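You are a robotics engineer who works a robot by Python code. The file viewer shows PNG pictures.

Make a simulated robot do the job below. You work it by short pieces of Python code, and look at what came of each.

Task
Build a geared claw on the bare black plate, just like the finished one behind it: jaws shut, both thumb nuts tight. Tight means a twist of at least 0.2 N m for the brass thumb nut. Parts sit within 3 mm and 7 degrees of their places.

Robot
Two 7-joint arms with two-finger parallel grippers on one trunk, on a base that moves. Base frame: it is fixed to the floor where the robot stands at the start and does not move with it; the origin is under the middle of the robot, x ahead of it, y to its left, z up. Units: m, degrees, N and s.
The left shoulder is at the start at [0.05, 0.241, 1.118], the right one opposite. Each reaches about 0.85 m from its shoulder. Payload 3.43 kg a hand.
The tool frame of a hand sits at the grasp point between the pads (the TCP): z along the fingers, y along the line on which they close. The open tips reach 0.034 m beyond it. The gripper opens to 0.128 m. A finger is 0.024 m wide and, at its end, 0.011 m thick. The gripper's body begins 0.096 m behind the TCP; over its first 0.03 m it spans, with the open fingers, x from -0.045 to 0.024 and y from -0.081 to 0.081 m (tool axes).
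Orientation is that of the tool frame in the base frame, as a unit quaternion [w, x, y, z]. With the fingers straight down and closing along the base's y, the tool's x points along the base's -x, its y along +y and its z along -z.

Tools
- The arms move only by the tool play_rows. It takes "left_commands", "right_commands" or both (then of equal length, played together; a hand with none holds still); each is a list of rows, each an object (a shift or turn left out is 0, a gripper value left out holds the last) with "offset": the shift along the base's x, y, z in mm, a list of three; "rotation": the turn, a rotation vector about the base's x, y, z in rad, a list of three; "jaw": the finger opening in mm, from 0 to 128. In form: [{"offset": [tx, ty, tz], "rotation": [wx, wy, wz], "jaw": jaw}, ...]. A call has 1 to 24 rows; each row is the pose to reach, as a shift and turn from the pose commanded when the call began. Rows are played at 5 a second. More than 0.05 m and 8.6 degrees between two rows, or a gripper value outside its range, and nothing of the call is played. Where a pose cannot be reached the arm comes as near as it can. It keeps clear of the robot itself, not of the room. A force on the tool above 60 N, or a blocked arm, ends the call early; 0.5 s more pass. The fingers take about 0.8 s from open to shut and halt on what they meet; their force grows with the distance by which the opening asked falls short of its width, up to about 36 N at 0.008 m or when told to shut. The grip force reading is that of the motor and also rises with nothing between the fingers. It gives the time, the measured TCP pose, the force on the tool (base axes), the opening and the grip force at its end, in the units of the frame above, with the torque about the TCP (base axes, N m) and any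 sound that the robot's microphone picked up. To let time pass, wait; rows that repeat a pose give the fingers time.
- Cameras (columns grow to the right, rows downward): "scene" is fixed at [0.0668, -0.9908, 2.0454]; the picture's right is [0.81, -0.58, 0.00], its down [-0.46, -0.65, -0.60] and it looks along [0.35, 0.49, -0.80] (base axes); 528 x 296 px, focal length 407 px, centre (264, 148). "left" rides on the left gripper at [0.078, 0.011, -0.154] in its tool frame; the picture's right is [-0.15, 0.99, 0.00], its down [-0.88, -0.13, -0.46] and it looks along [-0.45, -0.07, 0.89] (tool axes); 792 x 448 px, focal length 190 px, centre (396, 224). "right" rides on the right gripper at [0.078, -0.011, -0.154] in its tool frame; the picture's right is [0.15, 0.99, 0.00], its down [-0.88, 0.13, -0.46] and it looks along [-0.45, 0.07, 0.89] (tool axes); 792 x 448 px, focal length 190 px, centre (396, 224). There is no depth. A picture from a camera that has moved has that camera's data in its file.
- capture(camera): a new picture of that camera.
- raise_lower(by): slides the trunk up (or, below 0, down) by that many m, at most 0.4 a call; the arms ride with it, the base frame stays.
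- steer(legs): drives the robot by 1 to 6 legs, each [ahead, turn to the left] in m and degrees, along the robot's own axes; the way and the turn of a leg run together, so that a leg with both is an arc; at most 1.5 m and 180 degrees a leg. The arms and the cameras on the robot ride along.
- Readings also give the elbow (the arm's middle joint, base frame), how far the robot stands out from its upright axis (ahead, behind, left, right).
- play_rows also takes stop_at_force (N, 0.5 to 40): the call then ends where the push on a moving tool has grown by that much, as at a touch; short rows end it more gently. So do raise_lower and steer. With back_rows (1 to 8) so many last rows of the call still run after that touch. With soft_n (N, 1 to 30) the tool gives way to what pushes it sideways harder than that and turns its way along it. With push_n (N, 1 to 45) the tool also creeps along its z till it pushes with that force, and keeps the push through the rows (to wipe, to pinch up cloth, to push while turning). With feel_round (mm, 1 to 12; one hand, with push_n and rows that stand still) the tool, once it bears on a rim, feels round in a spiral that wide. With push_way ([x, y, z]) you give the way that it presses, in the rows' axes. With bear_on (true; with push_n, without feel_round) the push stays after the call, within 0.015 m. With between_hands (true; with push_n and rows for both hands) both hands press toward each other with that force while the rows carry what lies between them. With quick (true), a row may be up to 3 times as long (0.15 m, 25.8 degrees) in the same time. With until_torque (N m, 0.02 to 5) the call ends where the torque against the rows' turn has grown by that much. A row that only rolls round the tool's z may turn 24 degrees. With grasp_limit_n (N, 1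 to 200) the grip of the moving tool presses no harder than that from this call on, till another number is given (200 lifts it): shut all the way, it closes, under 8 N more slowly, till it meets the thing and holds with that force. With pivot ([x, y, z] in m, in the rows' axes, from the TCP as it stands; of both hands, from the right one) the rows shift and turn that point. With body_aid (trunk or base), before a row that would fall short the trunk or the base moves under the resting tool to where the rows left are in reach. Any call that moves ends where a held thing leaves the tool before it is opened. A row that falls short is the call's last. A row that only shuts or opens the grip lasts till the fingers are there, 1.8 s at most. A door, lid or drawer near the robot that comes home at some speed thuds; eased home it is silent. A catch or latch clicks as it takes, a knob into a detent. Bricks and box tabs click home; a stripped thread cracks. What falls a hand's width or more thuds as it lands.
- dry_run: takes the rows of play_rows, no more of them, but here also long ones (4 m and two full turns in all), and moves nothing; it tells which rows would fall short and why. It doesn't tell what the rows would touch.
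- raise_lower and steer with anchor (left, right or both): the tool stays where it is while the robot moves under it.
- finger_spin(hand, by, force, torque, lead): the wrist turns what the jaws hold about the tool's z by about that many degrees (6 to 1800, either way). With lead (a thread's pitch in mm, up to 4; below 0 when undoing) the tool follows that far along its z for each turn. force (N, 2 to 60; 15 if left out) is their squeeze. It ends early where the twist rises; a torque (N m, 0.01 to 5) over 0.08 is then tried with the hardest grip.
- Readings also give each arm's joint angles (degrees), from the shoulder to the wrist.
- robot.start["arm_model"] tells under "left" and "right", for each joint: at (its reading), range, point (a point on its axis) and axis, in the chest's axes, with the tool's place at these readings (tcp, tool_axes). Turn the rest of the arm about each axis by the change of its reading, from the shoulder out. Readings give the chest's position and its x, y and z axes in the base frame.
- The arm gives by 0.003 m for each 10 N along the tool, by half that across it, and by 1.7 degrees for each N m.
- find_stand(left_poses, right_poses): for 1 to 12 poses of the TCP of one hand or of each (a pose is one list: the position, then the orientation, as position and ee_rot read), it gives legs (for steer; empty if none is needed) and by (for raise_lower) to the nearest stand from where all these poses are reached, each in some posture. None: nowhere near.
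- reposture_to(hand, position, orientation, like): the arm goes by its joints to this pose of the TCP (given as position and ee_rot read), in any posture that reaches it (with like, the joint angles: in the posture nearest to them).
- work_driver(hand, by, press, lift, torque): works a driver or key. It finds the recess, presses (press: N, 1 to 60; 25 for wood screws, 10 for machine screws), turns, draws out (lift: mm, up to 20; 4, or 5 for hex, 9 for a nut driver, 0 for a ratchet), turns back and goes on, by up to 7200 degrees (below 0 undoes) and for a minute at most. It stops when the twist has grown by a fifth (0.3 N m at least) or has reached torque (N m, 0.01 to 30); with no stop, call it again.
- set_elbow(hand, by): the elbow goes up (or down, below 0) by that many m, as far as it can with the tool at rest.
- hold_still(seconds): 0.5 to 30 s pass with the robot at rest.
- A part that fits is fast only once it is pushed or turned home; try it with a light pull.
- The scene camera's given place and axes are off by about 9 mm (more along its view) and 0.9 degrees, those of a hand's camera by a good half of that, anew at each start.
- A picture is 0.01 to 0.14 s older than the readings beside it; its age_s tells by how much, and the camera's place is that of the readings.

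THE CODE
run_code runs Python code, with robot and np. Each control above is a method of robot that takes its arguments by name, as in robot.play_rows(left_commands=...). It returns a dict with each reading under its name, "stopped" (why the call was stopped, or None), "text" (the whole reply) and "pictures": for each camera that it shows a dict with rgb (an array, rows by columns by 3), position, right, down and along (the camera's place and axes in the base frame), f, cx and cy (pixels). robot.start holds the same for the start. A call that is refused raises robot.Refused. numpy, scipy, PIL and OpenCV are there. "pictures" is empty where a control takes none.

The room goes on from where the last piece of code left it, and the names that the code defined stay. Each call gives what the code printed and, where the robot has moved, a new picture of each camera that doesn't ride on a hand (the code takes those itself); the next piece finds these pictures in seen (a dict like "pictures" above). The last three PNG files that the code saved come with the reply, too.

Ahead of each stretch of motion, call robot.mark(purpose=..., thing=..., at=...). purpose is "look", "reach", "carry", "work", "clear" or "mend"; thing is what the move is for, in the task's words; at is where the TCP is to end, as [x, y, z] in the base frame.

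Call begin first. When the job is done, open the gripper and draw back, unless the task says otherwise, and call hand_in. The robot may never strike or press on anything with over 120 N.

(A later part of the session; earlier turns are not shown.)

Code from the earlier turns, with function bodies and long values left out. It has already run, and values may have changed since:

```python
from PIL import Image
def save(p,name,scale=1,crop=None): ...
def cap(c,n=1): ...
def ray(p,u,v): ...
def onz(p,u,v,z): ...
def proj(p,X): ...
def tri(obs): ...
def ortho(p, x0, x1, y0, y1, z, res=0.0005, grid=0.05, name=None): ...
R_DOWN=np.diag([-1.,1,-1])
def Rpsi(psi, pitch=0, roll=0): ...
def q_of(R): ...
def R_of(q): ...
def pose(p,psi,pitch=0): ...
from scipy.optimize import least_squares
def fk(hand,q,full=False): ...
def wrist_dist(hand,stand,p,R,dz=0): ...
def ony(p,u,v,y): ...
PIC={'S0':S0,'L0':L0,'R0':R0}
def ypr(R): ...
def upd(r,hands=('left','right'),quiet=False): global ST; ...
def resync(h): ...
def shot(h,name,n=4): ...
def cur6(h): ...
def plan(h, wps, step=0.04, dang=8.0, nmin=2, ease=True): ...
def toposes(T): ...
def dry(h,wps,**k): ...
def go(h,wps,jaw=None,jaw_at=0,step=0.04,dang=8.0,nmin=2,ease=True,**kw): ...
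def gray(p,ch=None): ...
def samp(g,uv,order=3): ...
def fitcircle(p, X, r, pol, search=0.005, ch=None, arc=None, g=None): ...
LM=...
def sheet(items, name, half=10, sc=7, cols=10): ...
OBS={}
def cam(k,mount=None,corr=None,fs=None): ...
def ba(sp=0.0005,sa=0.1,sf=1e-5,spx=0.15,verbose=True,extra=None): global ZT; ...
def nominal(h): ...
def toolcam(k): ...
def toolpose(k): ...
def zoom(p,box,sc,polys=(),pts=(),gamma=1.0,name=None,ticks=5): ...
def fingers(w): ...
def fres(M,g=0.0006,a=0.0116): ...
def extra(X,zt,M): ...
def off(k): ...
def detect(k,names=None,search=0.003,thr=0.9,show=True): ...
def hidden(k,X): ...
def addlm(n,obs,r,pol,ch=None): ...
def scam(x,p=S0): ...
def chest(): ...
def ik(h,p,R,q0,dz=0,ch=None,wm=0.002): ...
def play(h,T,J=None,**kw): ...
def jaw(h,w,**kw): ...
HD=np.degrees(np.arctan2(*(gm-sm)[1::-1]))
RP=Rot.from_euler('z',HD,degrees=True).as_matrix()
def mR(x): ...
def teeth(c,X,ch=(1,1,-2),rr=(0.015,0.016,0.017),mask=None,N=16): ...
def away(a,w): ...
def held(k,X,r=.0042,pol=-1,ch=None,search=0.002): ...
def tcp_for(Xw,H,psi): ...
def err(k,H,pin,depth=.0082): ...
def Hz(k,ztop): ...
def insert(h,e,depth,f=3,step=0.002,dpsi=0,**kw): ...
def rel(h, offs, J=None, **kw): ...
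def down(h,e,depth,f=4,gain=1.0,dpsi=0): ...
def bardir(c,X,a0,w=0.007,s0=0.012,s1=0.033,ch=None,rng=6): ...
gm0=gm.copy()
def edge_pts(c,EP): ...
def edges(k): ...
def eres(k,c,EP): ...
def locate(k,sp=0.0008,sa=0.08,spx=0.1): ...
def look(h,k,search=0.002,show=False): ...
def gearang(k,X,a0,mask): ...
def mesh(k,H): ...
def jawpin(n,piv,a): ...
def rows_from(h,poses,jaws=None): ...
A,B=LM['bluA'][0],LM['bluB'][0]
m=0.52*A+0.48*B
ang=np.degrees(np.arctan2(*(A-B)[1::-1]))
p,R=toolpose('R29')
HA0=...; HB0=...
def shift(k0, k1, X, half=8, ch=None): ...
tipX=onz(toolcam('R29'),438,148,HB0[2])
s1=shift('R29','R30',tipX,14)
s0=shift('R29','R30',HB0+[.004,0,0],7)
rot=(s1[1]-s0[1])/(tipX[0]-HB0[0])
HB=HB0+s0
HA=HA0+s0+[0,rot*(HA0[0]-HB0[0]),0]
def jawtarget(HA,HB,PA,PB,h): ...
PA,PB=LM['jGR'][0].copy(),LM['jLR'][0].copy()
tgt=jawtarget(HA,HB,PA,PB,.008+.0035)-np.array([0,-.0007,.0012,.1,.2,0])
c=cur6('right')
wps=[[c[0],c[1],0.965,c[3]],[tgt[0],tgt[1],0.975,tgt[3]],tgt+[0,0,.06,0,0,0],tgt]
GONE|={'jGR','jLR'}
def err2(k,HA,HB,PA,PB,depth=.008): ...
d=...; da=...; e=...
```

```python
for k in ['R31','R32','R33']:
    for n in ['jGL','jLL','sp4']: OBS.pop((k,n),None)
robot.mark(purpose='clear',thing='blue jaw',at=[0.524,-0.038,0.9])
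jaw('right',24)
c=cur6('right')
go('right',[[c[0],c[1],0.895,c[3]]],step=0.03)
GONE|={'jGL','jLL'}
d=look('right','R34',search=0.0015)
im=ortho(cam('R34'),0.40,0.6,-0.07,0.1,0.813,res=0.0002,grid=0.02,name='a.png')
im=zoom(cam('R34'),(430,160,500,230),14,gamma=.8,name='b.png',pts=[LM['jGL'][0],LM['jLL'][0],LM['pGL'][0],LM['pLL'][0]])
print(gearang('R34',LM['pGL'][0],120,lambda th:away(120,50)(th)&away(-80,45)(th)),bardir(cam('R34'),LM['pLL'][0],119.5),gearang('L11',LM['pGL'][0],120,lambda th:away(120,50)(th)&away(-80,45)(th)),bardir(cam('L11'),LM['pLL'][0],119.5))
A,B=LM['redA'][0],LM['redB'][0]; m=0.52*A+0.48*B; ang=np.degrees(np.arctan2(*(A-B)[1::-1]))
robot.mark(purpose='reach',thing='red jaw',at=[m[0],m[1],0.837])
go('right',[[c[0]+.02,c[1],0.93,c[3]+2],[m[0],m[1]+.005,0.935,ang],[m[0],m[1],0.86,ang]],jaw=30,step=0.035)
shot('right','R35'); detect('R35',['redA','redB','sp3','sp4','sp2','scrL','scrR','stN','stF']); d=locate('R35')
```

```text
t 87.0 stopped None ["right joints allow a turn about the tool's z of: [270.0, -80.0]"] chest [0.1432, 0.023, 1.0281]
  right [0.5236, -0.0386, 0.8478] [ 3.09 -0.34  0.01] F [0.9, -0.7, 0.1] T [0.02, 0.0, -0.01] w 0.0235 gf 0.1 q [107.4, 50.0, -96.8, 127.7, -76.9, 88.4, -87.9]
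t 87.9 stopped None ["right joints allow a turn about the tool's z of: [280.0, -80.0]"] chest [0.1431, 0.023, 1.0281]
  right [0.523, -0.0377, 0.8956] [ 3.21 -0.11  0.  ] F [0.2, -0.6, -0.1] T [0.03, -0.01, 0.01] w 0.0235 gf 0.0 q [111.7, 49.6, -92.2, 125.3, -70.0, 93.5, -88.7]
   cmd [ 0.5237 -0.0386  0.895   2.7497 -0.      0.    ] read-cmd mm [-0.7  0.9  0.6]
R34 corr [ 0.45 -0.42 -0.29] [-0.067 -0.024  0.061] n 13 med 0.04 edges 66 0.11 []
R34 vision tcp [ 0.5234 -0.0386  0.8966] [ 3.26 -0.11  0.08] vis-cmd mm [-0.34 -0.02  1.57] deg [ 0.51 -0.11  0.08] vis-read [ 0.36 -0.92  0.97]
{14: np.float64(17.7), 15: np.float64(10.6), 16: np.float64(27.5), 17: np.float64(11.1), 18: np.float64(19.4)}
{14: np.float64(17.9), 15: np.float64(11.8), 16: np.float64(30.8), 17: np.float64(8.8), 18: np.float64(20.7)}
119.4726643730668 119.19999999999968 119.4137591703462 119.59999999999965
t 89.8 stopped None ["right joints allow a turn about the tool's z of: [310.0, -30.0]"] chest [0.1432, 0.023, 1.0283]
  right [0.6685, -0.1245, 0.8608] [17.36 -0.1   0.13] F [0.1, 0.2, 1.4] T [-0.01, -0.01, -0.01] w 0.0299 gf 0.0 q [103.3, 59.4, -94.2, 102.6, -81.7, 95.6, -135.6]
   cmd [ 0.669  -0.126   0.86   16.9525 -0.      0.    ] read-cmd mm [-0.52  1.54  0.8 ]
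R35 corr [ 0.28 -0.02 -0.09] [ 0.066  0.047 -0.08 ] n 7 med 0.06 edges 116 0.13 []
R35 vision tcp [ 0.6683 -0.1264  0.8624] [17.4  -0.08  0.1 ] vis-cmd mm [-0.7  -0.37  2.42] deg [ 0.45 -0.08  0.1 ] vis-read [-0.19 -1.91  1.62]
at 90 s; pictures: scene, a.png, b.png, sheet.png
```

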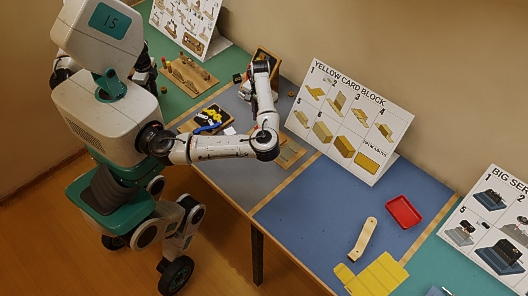

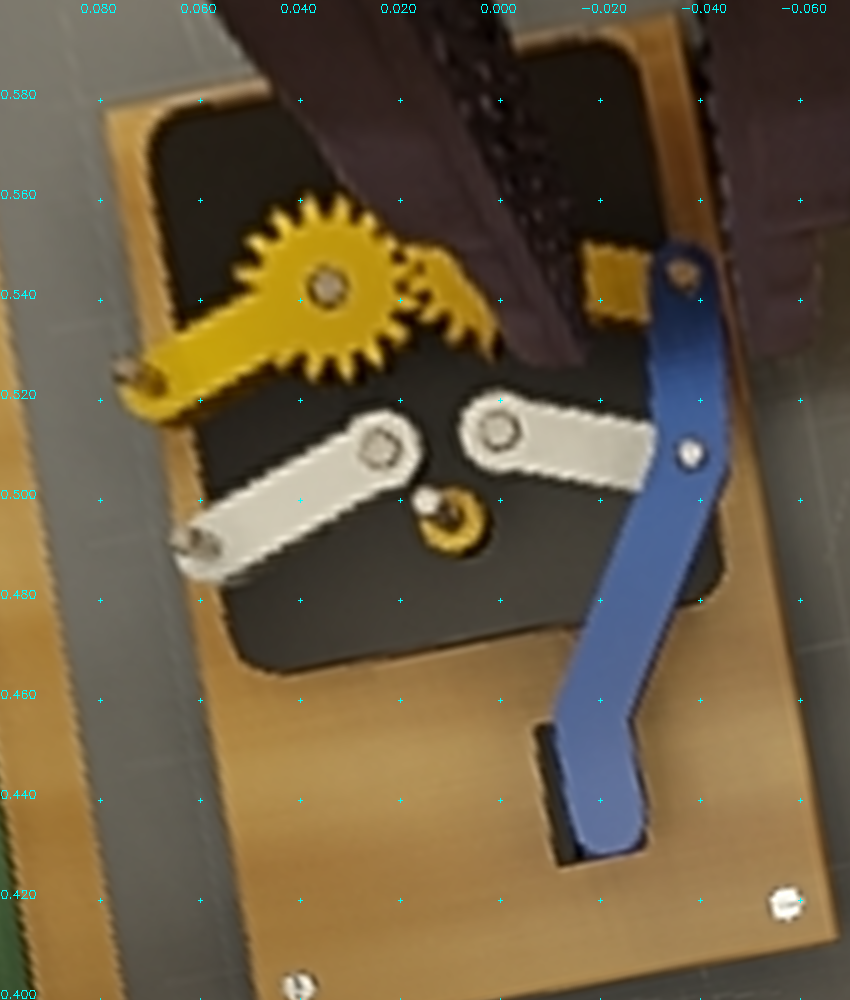

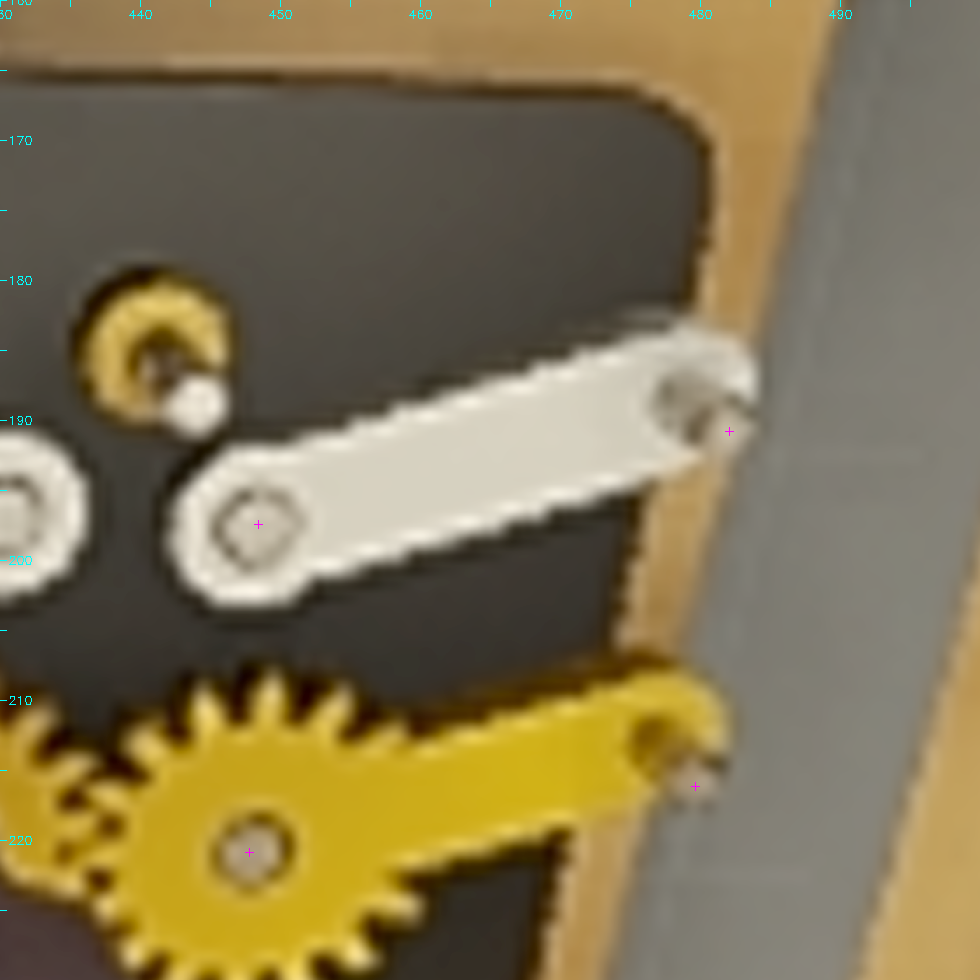

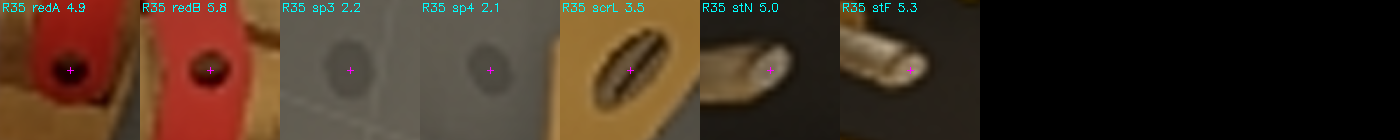

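```python
def lookn(h,k,names,search=0.002,show=False):
    shot(h,k); detect(k,names,search=search,show=show); return locate(k)
tgt=np.r_[m[:2],0.8378,ang,0,0]-d*[.8,.8,.85,.7,.5,.5]
go('right',[tgt],step=0.005,stop_at_force=4)
d=lookn('right','R36',['redA','redB','sp3','sp4','scrL','stN','stF']); p,R=toolpose('R36'); print((R.T@(A-p))*1000,(R.T@(B-p))*1000)
if abs((R.T@(m-p))[1])<0.002 and ('R36','redB') in OBS:
    jaw('right',0); GONE|={'redA','redB'}
    d=lookn('right','R37',['sp3','sp4','scrL','stN','stF'])
    HB0=held('R36',R.T@(B-p),r=.0032,ch=(1,-1,0)); HA0=held('R36',R.T@(A-p),r=.0032,ch=(1,-1,0))
    HB1=held('R37',HB0,r=.0032,ch=(1,-1,0))
    tipX=np.array([.070,-.0227,HB0[2]]); s1=shift('R36','R37',tipX,14,ch=(1,-1,0)); s0=shift('R36','R37',HB0+[.004,0,0],7,ch=(1,-1,0)); print(s1*1000,s0*1000,(HB1-HB0)*1000)
    rot=(s1[1]-s0[1])/(tipX[0]-HB0[0])
    HB=HB0+s0; HA=HA0+s0+[0,rot*(HA0[0]-HB0[0]),0]; print(HA*1000,HB*1000)
    im=np.hstack([zoom(toolcam('R36'),(350,100,440,250),7,gamma=.7,pts=[HA0,HB0]),zoom(toolcam('R37'),(350,100,440,250),7,gamma=.7,pts=[HA,HB])]); Image.fromarray(im).save('a.png')
```

```text
t 91.3 stopped None ["right joints allow a turn about the tool's z of: [310.0, -30.0]"] chest [0.1429, 0.0228, 1.0285]
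  right [0.6687, -0.126, 0.8366] [16.8  -0.23  0.03] F [-0.1, -0.4, -0.5] T [-0.01, 0.01, -0.01] w 0.0299 gf 0.0 q [101.7, 59.6, -96.8, 103.3, -83.4, 91.9, -134.9]
   cmd [ 0.6696 -0.1257  0.8357 16.6384  0.0414 -0.0524] read-cmd mm [-0.88 -0.26  0.86]
R36 corr [-0.45 -0.35 -0.5 ] [ 0.087 -0.031 -0.035] n 6 med 0.03 edges 94 0.08 []
R36 vision tcp [ 0.6689 -0.1254  0.8377] [16.83 -0.02  0.05] vis-cmd mm [-0.68  0.31  1.95] deg [ 0.2  -0.07  0.1 ] vis-read [0.2  0.57 1.09]
[-16.4009352   -0.60319582  27.64344268] [17.88456902 -0.67362275 27.6163499 ]
t 92.1 stopped None ["right joints allow a turn about the tool's z of: [310.0, -30.0]"] chest [0.1429, 0.0228, 1.0285]
  right [0.6686, -0.126, 0.8365] [16.8  -0.11  0.02] F [0.3, 0.1, -0.5] T [-0.01, 0.02, -0.02] w 0.0128 gf 35.8 q [101.7, 59.6, -96.8, 103.3, -83.4, 91.9, -134.9]
R37 corr [-0.45 -0.29 -0.53] [ 0.069 -0.028 -0.032] n 4 med 0.02 edges 93 0.1 []
R37 vision tcp [ 0.6688 -0.1254  0.8377] [16.83 -0.01  0.04] vis-cmd mm [-0.73  0.34  1.93] deg [ 0.19 -0.06  0.09] vis-read [0.25 0.6  1.17]
[-0.19592308  1.59123223  0.        ] [-0.14019195  0.98316601  0.        ] [-0.11701384  0.94008641  0.        ]
[-16.45994877   0.01890706  27.64344268] [17.90644458  0.2676184  27.6163499 ]
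at 92 s; pictures: scene, a.png
```

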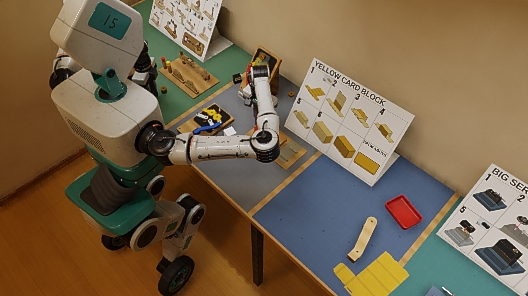

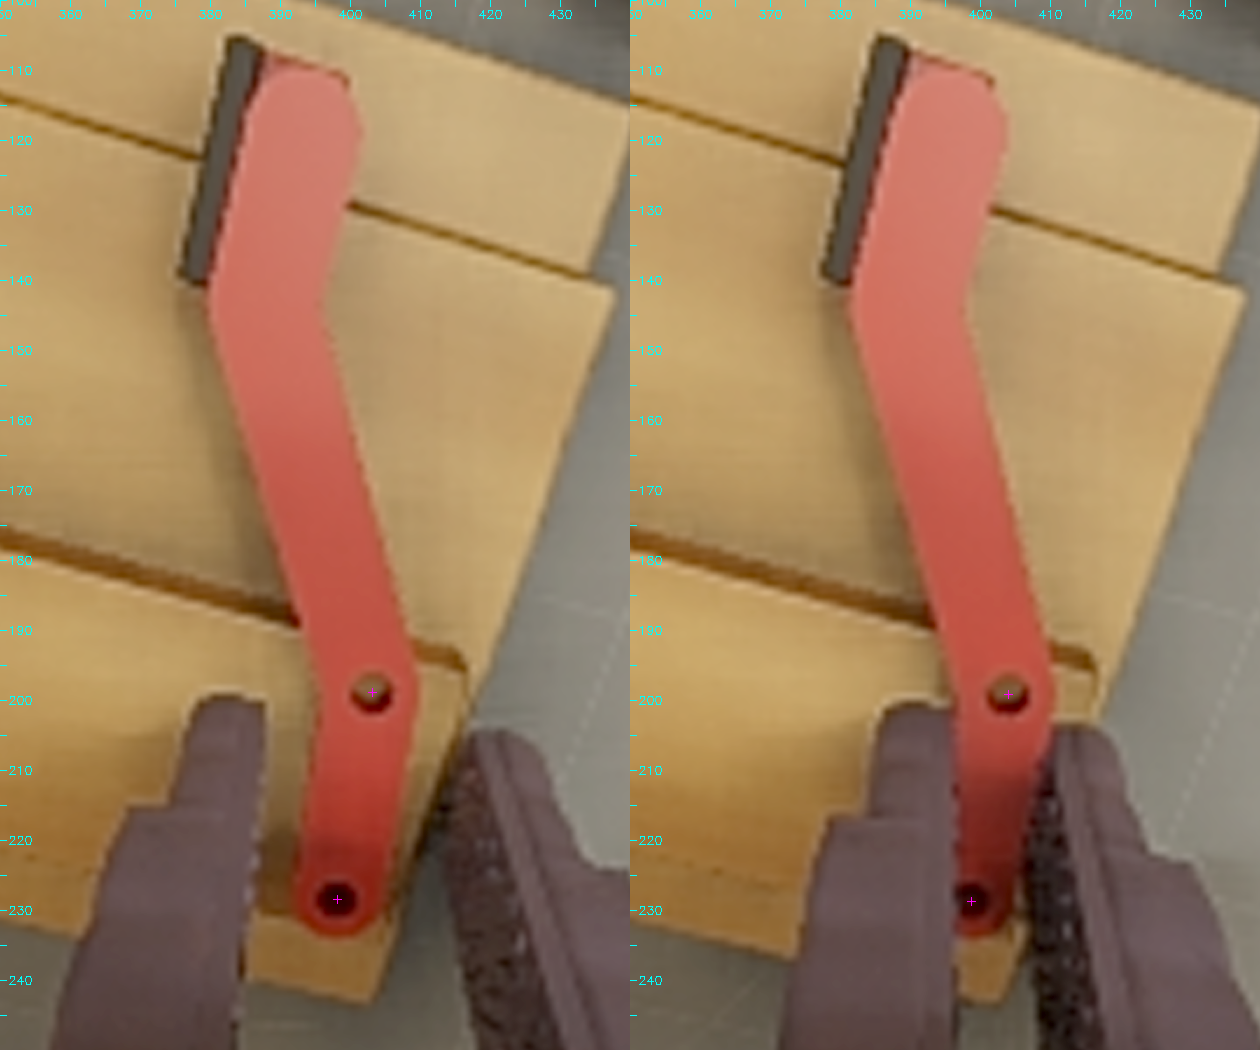

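```python
PA=np.array([0.5230,0.0685,0.824]); PB=np.array([0.4900,0.0582,0.824])
tgt=jawtarget(HA,HB,PA,PB,.008+.0035)-np.array([-.0008,0,.0015,0,0.05,0]); print(tgt)
robot.mark(purpose='carry',thing='red jaw',at=[tgt[0],tgt[1],0.848])
c=cur6('right')
wps=[[c[0],c[1],0.975,c[3]],[tgt[0],tgt[1],0.975,tgt[3]],tgt+[0,0,.06,0,0,0],tgt]
go('right',wps,step=0.035)
NP=['sp1','sp2','sp5','nutBh','pGL','pGR','pLL','pLR','scrL','scrR','stN','stF']
d=lookn('right','R38',NP,search=0.0015,show=True)
e,da=err2('R38',HA,HB,PA,PB); print(shift('R37','R38',tipX,14,ch=(1,-1,0))*1000,shift('R37','R38',HB+[.004,0,0],7,ch=(1,-1,0))*1000)
im=zoom(cam('R38'),(290,100,460,270),7,gamma=.7,name='a.png',pts=[PA,PB])
```

```text
[ 0.5080325   0.06343404  0.8616299  17.74889566 -0.05        0.        ]
t 95.4 stopped None ["right joints allow a turn about the tool's z of: [300.0, -80.0]"] chest [0.1453, 0.0233, 1.0259]
  right [0.5094, 0.0643, 0.863] [18.19 -0.32  0.17] F [-0.7, -0.4, 0.0] T [0.0, -0.02, -0.01] w 0.0128 gf 36.3 q [107.6, 28.8, -94.7, 115.3, -74.1, 86.8, -94.4]
   cmd [ 0.508   0.0634  0.8616 17.7489 -0.05    0.    ] read-cmd mm [1.37 0.87 1.37]
R38 corr [ 0.44  1.27 -0.95] [-0.006  0.003  0.052] n 11 med 0.07 edges 21 0.18 [('stF', [-0.8, -0.2])]
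R38 vision tcp [0.5095 0.0653 0.8637] [18.24 -0.22  0.17] vis-cmd mm [1.52 1.91 2.05] deg [ 0.49 -0.17  0.17] vis-read [0.15 1.04 0.68]
hole bottom - pin top (mm) [2.01 2.07 3.98]
hole bottom - pin top (mm) [2.29 1.85 4.14]
yaw err 0.48
[ 0.10470803 -0.0621812   0.        ] [-0.17334386 -0.1429215   0.        ]
at 95 s; pictures: scene, sheet.png, a.png
```

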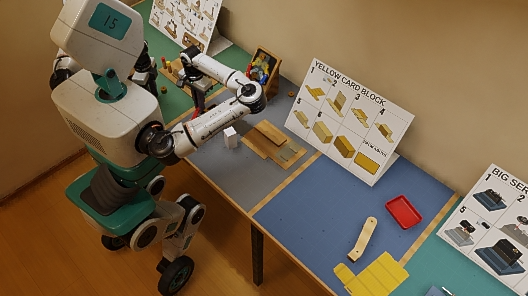

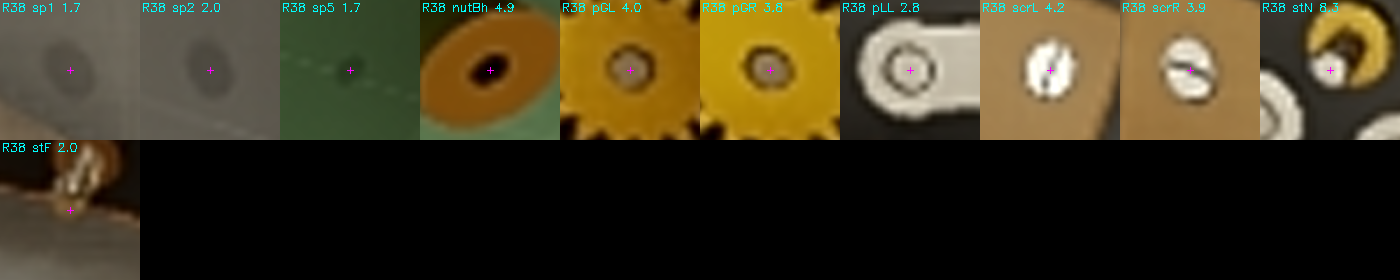

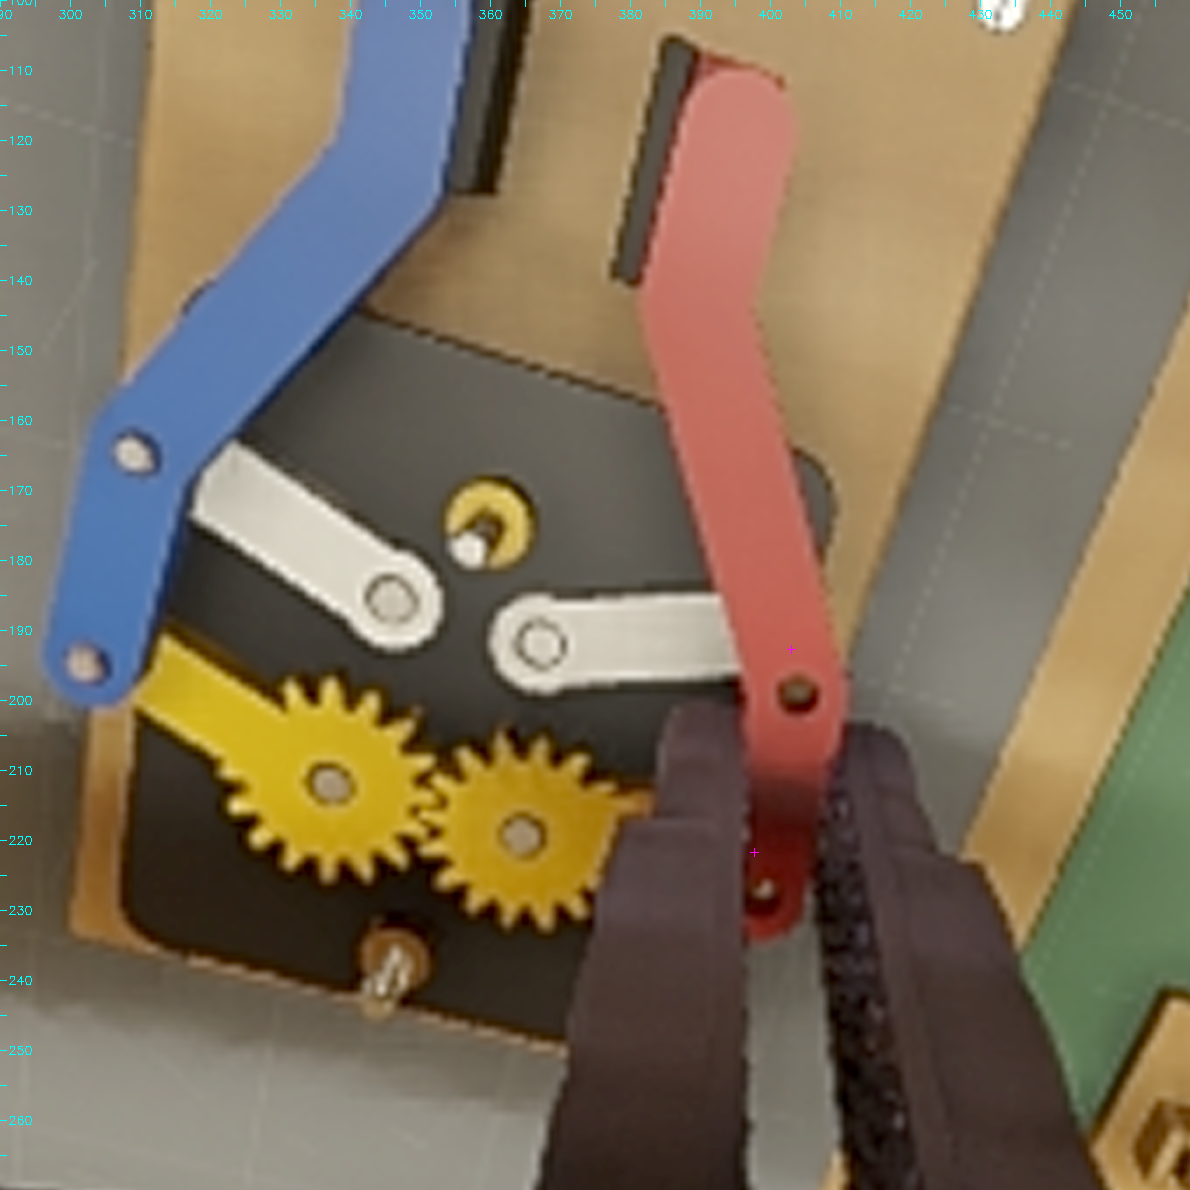

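```python
NP.remove('stF')
rel('right',[[-1.9,-1.7,-1.2,-.45],[-1.9,-1.7,-2.4,-.45]])
d=lookn('right','R39',NP,search=0.0015); e,da=err2('R39',HA,HB,PA,PB)
if np.linalg.norm(e[:2])<0.0011:
    down('right',e,11.5,dpsi=-da*.7,gain=.9)
    d=lookn('right','R40',NP,search=0.0015); e,da=err2('R40',HA,HB,PA,PB)
    im=zoom(cam('R40'),(290,100,460,270),7,gamma=.7,name='a.png',pts=[PA,PB])
```

```text
t 96.2 stopped None ["right joints allow a turn about the tool's z of: [300.0, -80.0]"] chest [0.1454, 0.0233, 1.0259]
  right [0.5074, 0.0645, 0.8604] [17.72 -0.32  0.17] F [-0.3, -0.4, 0.2] T [0.02, 0.02, 0.01] w 0.0128 gf 35.9 q [107.5, 29.2, -94.9, 116.2, -74.4, 86.6, -93.5]
   cmd [ 0.5061  0.0617  0.8592 17.2989 -0.05    0.    ] read-cmd mm [1.27 2.77 1.17]
R39 corr [ 0.29 -0.33  0.01] [-0.035 -0.02  -0.041] n 10 med 0.05 edges 16 0.15 []
R39 vision tcp [0.5076 0.063  0.8614] [17.75 -0.19  0.18] vis-cmd mm [1.43 1.28 2.15] deg [ 0.45 -0.14  0.18] vis-read [ 0.16 -1.49  0.98]
hole bottom - pin top (mm) [ 0.08 -0.38  1.68]
hole bottom - pin top (mm) [ 0.28 -0.33  1.82]
yaw err 0.0
t 98.3 stopped stopped in row 7 (right hand): the force on the tool changed by as much as was asked; the commanded pose now lies on the row's line, as far along as the tool got ["right joints allow a turn about the tool's z of: [300.0, -80.0]", "stopped in row 7 (right hand): the force on the tool changed by as much as was asked; the commanded pose now lies on the row's line, as far along as the tool got"] chest [0.1453, 0.0233, 1.0259]
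  right [0.5059, 0.0633, 0.8477] [17.72 -0.23  0.04] F [0.7, 0.2, 0.2] T [0.01, -0.01, 0.02] w 0.0128 gf 36.2 q [106.2, 29.2, -95.8, 117.0, -76.1, 85.5, -92.8]
   RESYNC
R40 corr [0.73 0.18 0.68] [ 0.049 -0.037  0.064] n 11 med 0.09 edges 17 0.14 [('pLR', [-0.1, -4.9])]
R40 vision tcp [0.506  0.0627 0.8493] [17.75 -0.17  0.14] vis-cmd mm [ 0.09 -0.55  1.59] deg [0.03 0.06 0.11] vis-read [ 0.09 -0.55  1.59]
hole bottom - pin top (mm) [ -1.47  -0.67 -10.4 ]
hole bottom - pin top (mm) [ -1.27  -0.61 -10.28]
yaw err 0.0
at 98 s; pictures: scene, a.png
```

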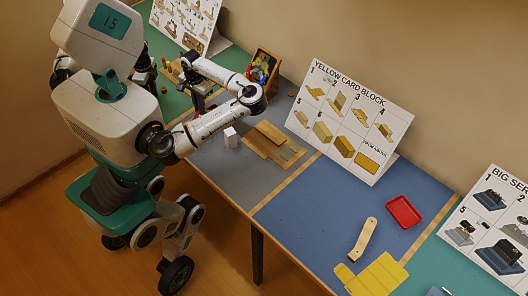

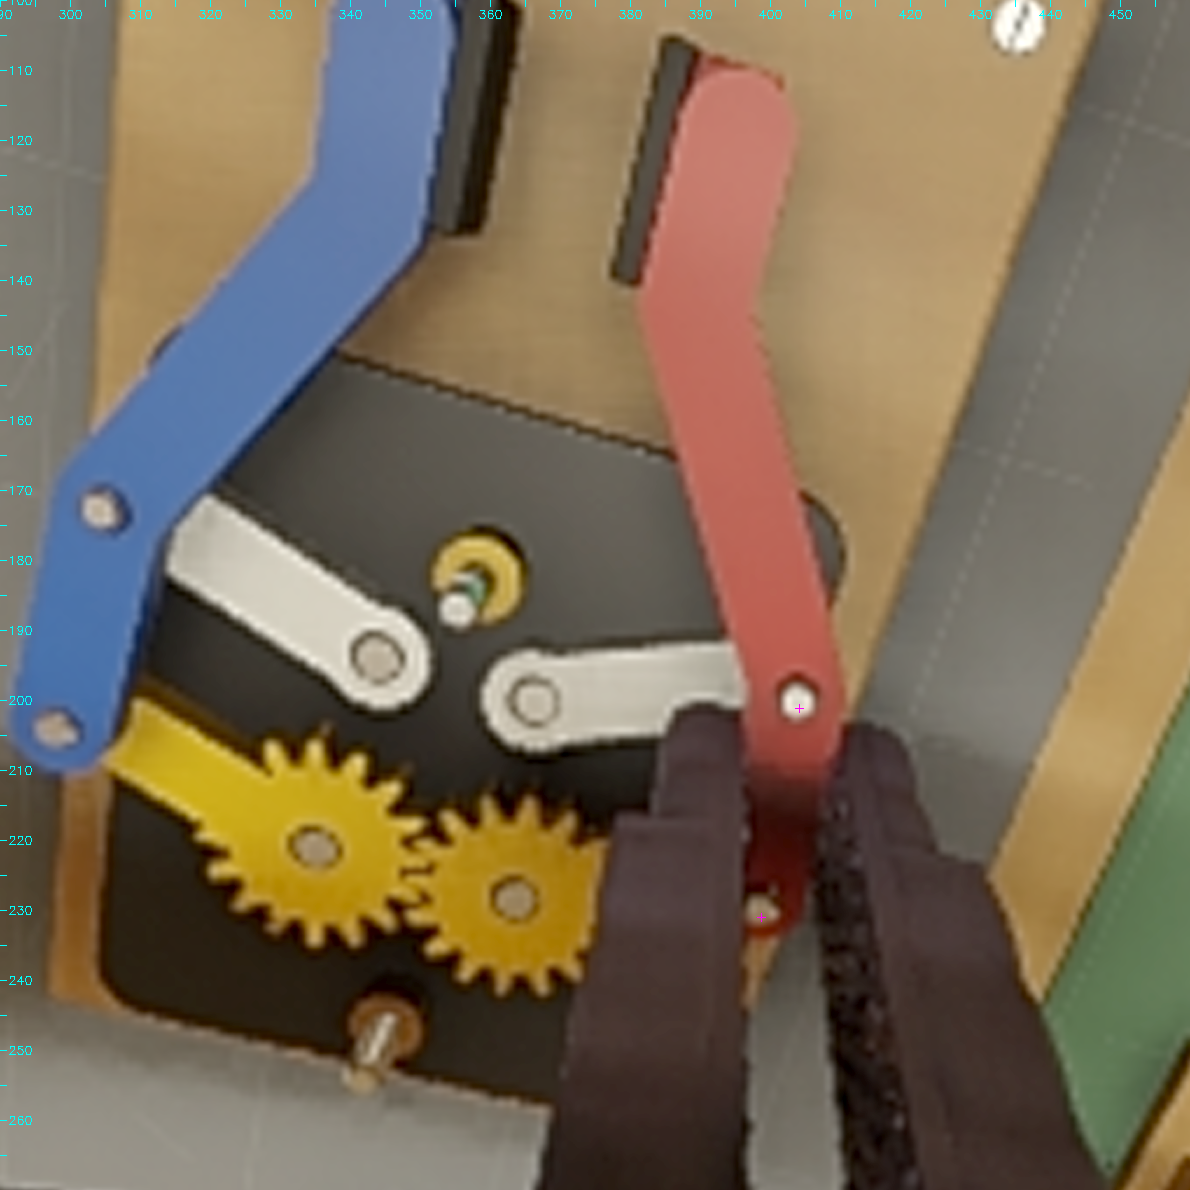

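```python
p,R=toolpose('R40'); v=((p+R@HA-LM['pGL'][0])+(p+R@HB-LM['pLL'][0]))[:2]/2; a0=np.degrees(np.arctan2(v[1],v[0])); print(np.linalg.norm(v),a0)
L=0.0396; offs=[]
for a in np.r_[np.linspace(a0,134,6)[1:],135.2,136.2]:
    w=L*np.array([np.cos(np.radians(a)),np.sin(np.radians(a))])-v; offs.append([w[0]*1000,w[1]*1000,0.2])
print(np.round(offs,2))
robot.mark(purpose='work',thing='jaws (shut them)',at=[p[0]+offs[-1][0]/1000,p[1]+offs[-1][1]/1000,0.848])
rel('right',offs,stop_at_force=5)
d=lookn('right','R41',[n for n in NP if n!='pLR'],search=0.0015)
p,R=toolpose('R41'); v=((p+R@HA-LM['pGL'][0])+(p+R@HB-LM['pLL'][0]))[:2]/2; print(np.linalg.norm(v),np.degrees(np.arctan2(v[1],v[0])))
def pcam(k):
    c=cam(k); return {**c,'position':RP.T@(c['position']-gm0),'right':RP.T@c['right'],'down':RP.T@c['down'],'along':RP.T@c['along']}
gm=(LM['pGL'][0]+LM['pGR'][0])/2; print('gm-gm0',gm-gm0)
im=ortho(pcam('R41'),-0.15,0.06,-0.065,0.065,0.8215,res=0.00018,grid=0.02,name='a.png')
```

```text
0.03970136600588475 121.71555366073511
[[-1.37 -1.01  0.2 ]
 [-2.76 -1.99  0.2 ]
 [-4.1  -3.04  0.2 ]
 [-5.39 -4.13  0.2 ]
 [-6.64 -5.29  0.2 ]
 [-7.23 -5.87  0.2 ]
 [-7.71 -6.36  0.2 ]]
t 100.0 stopped None ["right joints allow a turn about the tool's z of: [300.0, -80.0]"] chest [0.1453, 0.0233, 1.0259]
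  right [0.4979, 0.0571, 0.8487] [17.72 -0.32  0.17] F [-0.2, 0.5, -0.2] T [0.0, 0.02, 0.0] w 0.0128 gf 35.8 q [106.4, 30.1, -95.6, 119.1, -76.0, 85.4, -91.6]
   cmd [ 0.4982  0.0569  0.8479 17.7189 -0.2265  0.0353] read-cmd mm [-0.29  0.16  0.8 ]
R41 corr [ 0.13 -0.68 -0.26] [ 0.052 -0.041 -0.049] n 9 med 0.05 edges 26 0.18 [('pGR', [0.2, -0.4]), ('pLL', [0.2, -0.5])]
R41 vision tcp [0.4991 0.0565 0.8495] [17.75 -0.17  0.17] vis-cmd mm [ 0.89 -0.39  1.55] deg [0.03 0.06 0.13] vis-read [ 1.18 -0.55  0.75]
0.03915365706029698 135.20630489402632
gm-gm0 [-0.00008871  0.00009296  0.81342211]
at 100 s; pictures: scene, a.png
```

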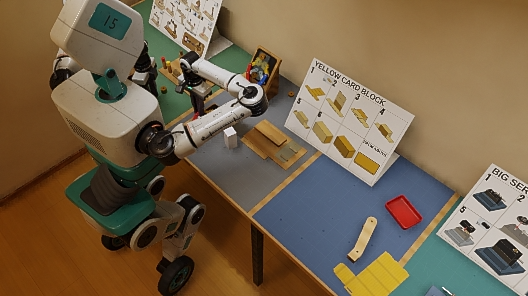

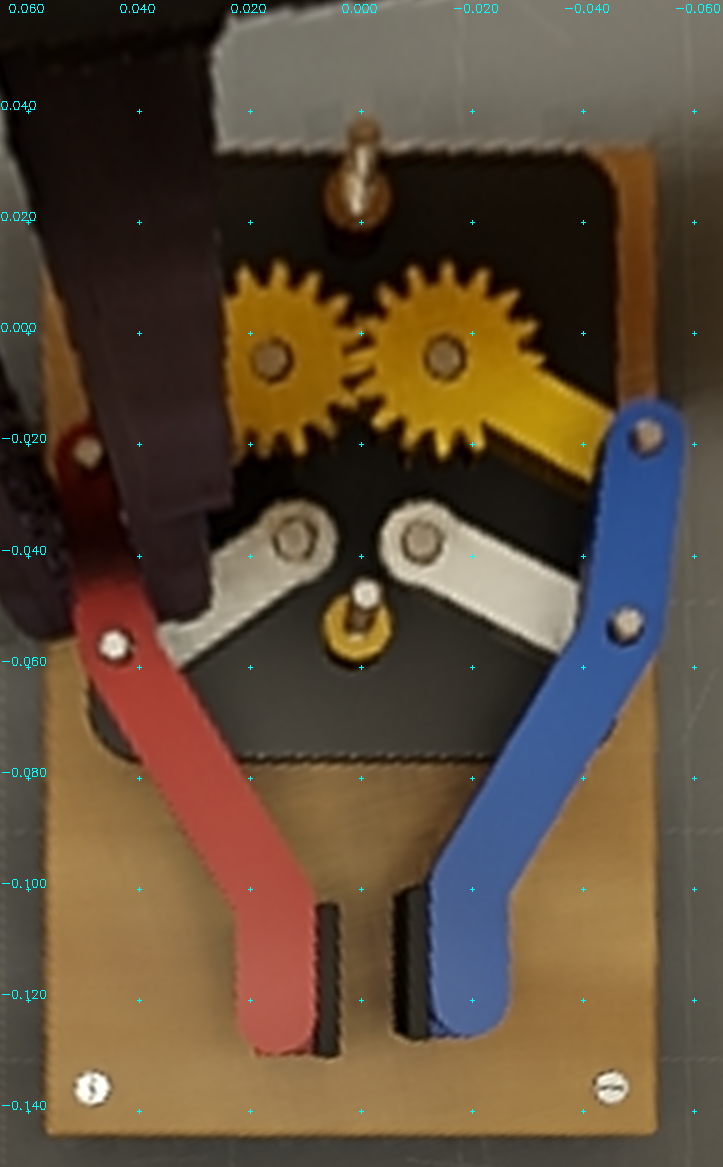

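```python
a0=np.degrees(np.arctan2(v[1],v[0])); offs=[]
for a in np.linspace(a0,HD+135,5)[1:]:
    w=0.0395*np.array([np.cos(np.radians(a)),np.sin(np.radians(a))])-v; offs.append([w[0]*1000,w[1]*1000,0])
robot.mark(purpose='work',thing='jaws (shut them)',at=[p[0]+offs[-1][0]/1000,p[1]+offs[-1][1]/1000,0.848])
rel('right',offs,stop_at_force=5)
d=lookn('right','R42',[n for n in NP if n!='pLR'],search=0.0015)
p,R=toolpose('R42'); v=((p+R@HA-LM['pGL'][0])+(p+R@HB-LM['pLL'][0]))[:2]/2; print(np.linalg.norm(v),np.degrees(np.arctan2(v[1],v[0])))
im=ortho(pcam('R42'),-0.15,0.06,-0.065,0.065,0.8215,res=0.00018,grid=0.02,name='a.png')
for nm,obs in [('covN',[('R27',707/2,314/2),('R2',561/2,33/2)]),('covF',[('R27',717/2,444/2),('R2',505/2,165/2),('R3',346/2,63/2),('R4',226/2,24/2)])]:
    print(nm,tri([(cam(k),u,v_) for k,u,v_ in obs]))
ims=[ortho(cam(k),0.62,0.76,-0.33,-0.24,0.7975,res=0.0002,grid=0.02) for k in ['R29','R27','R2']]; Image.fromarray(np.hstack(ims)).save('b.png')
im=zoom(cam('R3'),(110,0,260,90),9,name='c.png',ticks=10)
```

```text
t 101.2 stopped None ["right joints allow a turn about the tool's z of: [300.0, -80.0]"] chest [0.1454, 0.0232, 1.0259]
  right [0.4949, 0.0509, 0.8476] [17.72 -0.21  0.15] F [0.3, 0.1, -1.4] T [0.02, -0.03, -0.01] w 0.0128 gf 35.7 q [106.5, 30.9, -95.4, 120.7, -75.9, 85.4, -90.7]
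   cmd [ 0.4937  0.0522  0.8479 17.7189 -0.2265  0.0353] read-cmd mm [ 1.17 -1.26 -0.3 ]
R42 corr [ 0.33 -0.5   0.64] [ 0.03  -0.071  0.04 ] n 8 med 0.05 edges 32 0.15 []
R42 vision tcp [0.4941 0.0514 0.8494] [17.76 -0.17  0.21] vis-cmd mm [ 0.39 -0.81  1.45] deg [0.04 0.05 0.18] vis-read [-0.78  0.46  1.75]
0.03969213392834795 145.61677116759998
covN (array([ 0.6439901 , -0.2988546 ,  0.79859109]), [array([ 0.08, -0.27]), array([-0.22,  0.16])])
covF (array([ 0.7227679 , -0.2845919 ,  0.79910262]), [array([ 0.  , -0.41]), array([0.1 , 0.02]), array([0.83, 0.26]), array([-1.59,  0.3 ])])
at 101 s; pictures: scene, a.png, b.png, c.png
```

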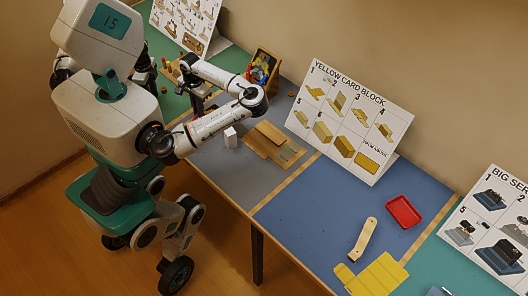

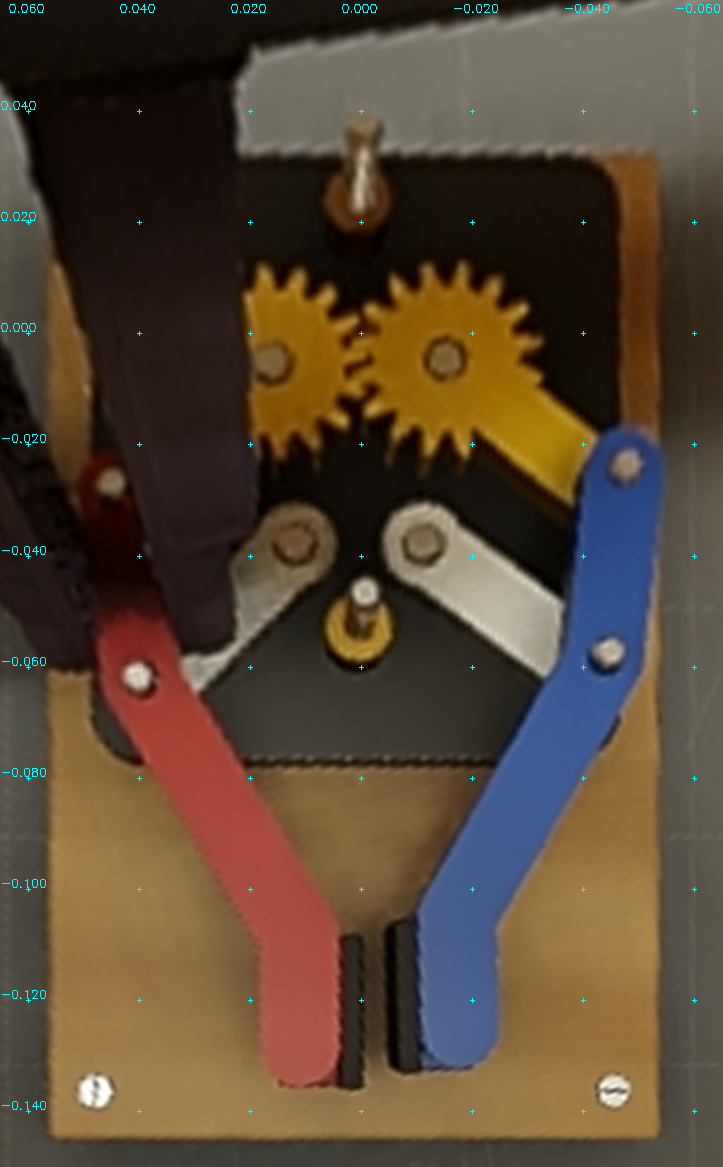

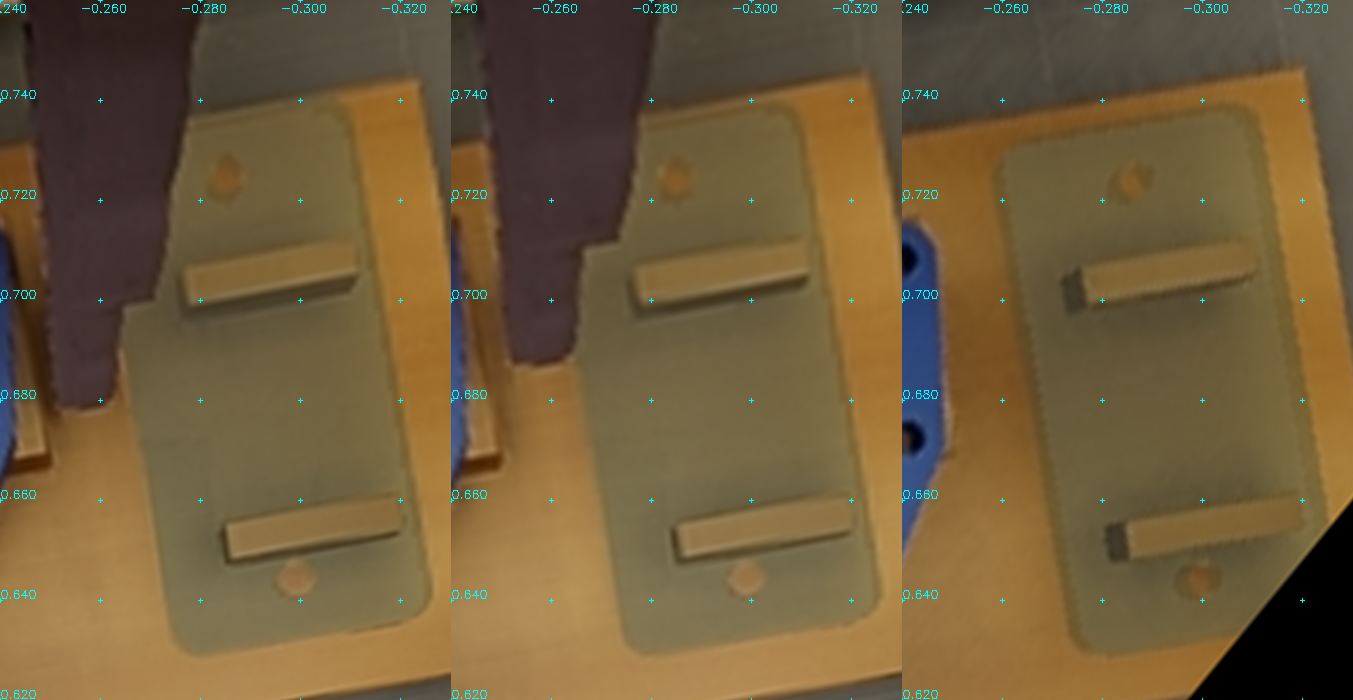

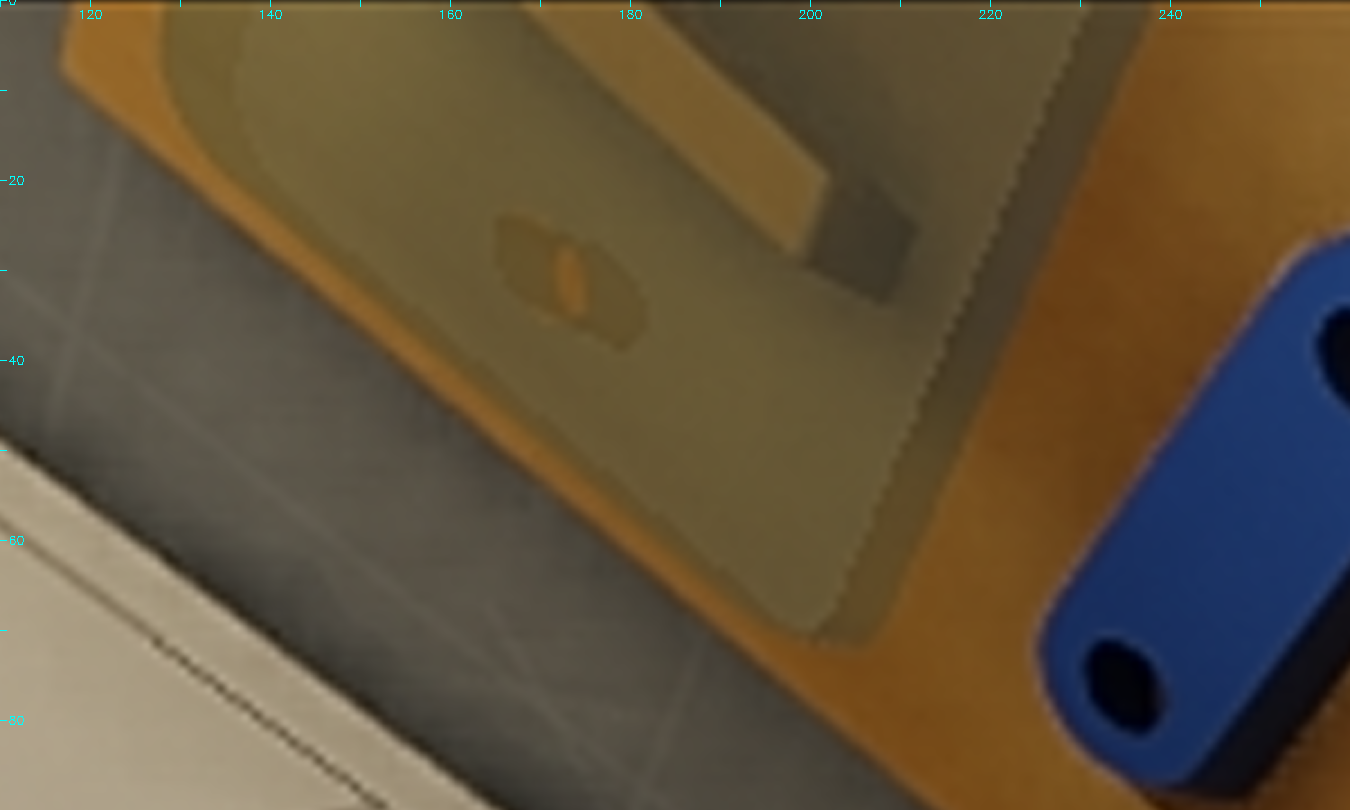

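```python
LM['covN']=(np.array([0.6440,-0.2989,0.7988]),.003,1,(1,-1,0)); LM['covF']=(np.array([0.7228,-0.2848,0.7988]),.0028,1,(1,-1,0))
for k in ['R2','R27','R29','R35','R36']: detect(k,['covN','covF'],search=0.0015,show=False)
for n in ['covN','covF']:
    X,ee=tri([(cam(k),*OBS[(k,nn)]) for (k,nn) in OBS if nn==n]); print(n,X,ee); LM[n]=(X,)+LM[n][1:]
A,B=LM['covF'][0],LM['covN'][0]; m=B+(A-B)*53/80; ang=np.degrees(np.arctan2(*(A-B)[1::-1])); print(m,ang,np.linalg.norm(A-B))
robot.mark(purpose='clear',thing='red jaw',at=[0.494,0.051,0.88])
jaw('right',24)
c=cur6('right')
go('right',[[c[0],c[1],0.88,c[3]]],step=0.03)
robot.mark(purpose='reach',thing='clear cover',at=[m[0],m[1],0.829])
go('right',[[c[0]+.01,c[1]-.01,0.955,c[3]],[m[0]-.01,m[1]+.02,0.965,ang],[m[0],m[1],0.855,ang]],jaw=60,step=0.04)
d=lookn('right','R43',['covN','covF','sp3','sp4','sp6','sp8'],search=0.003,show=True); save(PIC['R43'],'r.png',2)
im=ortho(cam('R43'),0.62,0.76,-0.35,-0.22,0.799,res=0.0002,grid=0.02,name='a.png')
```

```text
covN [ 0.64381879 -0.29856884  0.79980926] [array([-0.18, -0.28]), array([ 0.04, -0.01]), array([-0.01, -0.08]), array([-0.05, -0.05]), array([0.35, 0.34])]
covF [ 0.72245411 -0.28429324  0.80016071] [array([0.1 , 0.09]), array([-0.14, -0.08]), array([0.02, 0.05])]
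[ 0.69591469 -0.28911126  0.80004209] 10.28951279204716 0.07992139158439245
t 102.0 stopped None ["right joints allow a turn about the tool's z of: [300.0, -80.0]"] chest [0.1454, 0.0233, 1.0259]
  right [0.4949, 0.0509, 0.8476] [17.72 -0.21  0.15] F [-0.4, 0.2, 1.1] T [0.0, 0.01, 0.02] w 0.0233 gf 0.2 q [106.5, 30.9, -95.4, 120.7, -75.9, 85.4, -90.7]
t 103.1 stopped None ["right joints allow a turn about the tool's z of: [300.0, -80.0]"] chest [0.1453, 0.0233, 1.0259]
  right [0.4945, 0.0509, 0.8812] [17.72 -0.21  0.15] F [0.1, 0.0, 0.1] T [0.03, -0.03, 0.0] w 0.0233 gf 0.1 q [109.3, 31.0, -92.1, 119.1, -71.4, 88.8, -91.7]
   cmd [ 0.4937  0.0522  0.88   17.7189 -0.      0.    ] read-cmd mm [ 0.77 -1.26  1.2 ]
t 106.1 stopped None ["right joints allow a turn about the tool's z of: [320.0, -10.0]"] chest [0.1454, 0.0233, 1.0262]
  right [0.6987, -0.2911, 0.8557] [10.21 -0.01 -0.11] F [0.6, -0.8, 0.1] T [0.0, 0.01, -0.02] w 0.0595 gf 0.0 q [104.8, 76.8, -95.9, 93.4, -86.2, 98.3, -155.2]
   cmd [ 0.6959 -0.2891  0.855  10.2895 -0.      0.    ] read-cmd mm [ 2.79 -1.99  0.7 ]
R43 corr [-0.5  -0.58  0.14] [-0.012  0.007  0.022] n 4 med 0.09 edges 81 0.11 []
R43 vision tcp [ 0.6985 -0.2912  0.8565] [10.28  0.05 -0.03] vis-cmd mm [ 2.63 -2.07  1.5 ] deg [-0.01  0.05 -0.03] vis-read [-0.16 -0.08  0.8 ]
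at 106 s; pictures: scene, sheet.png, r.png, a.png
```

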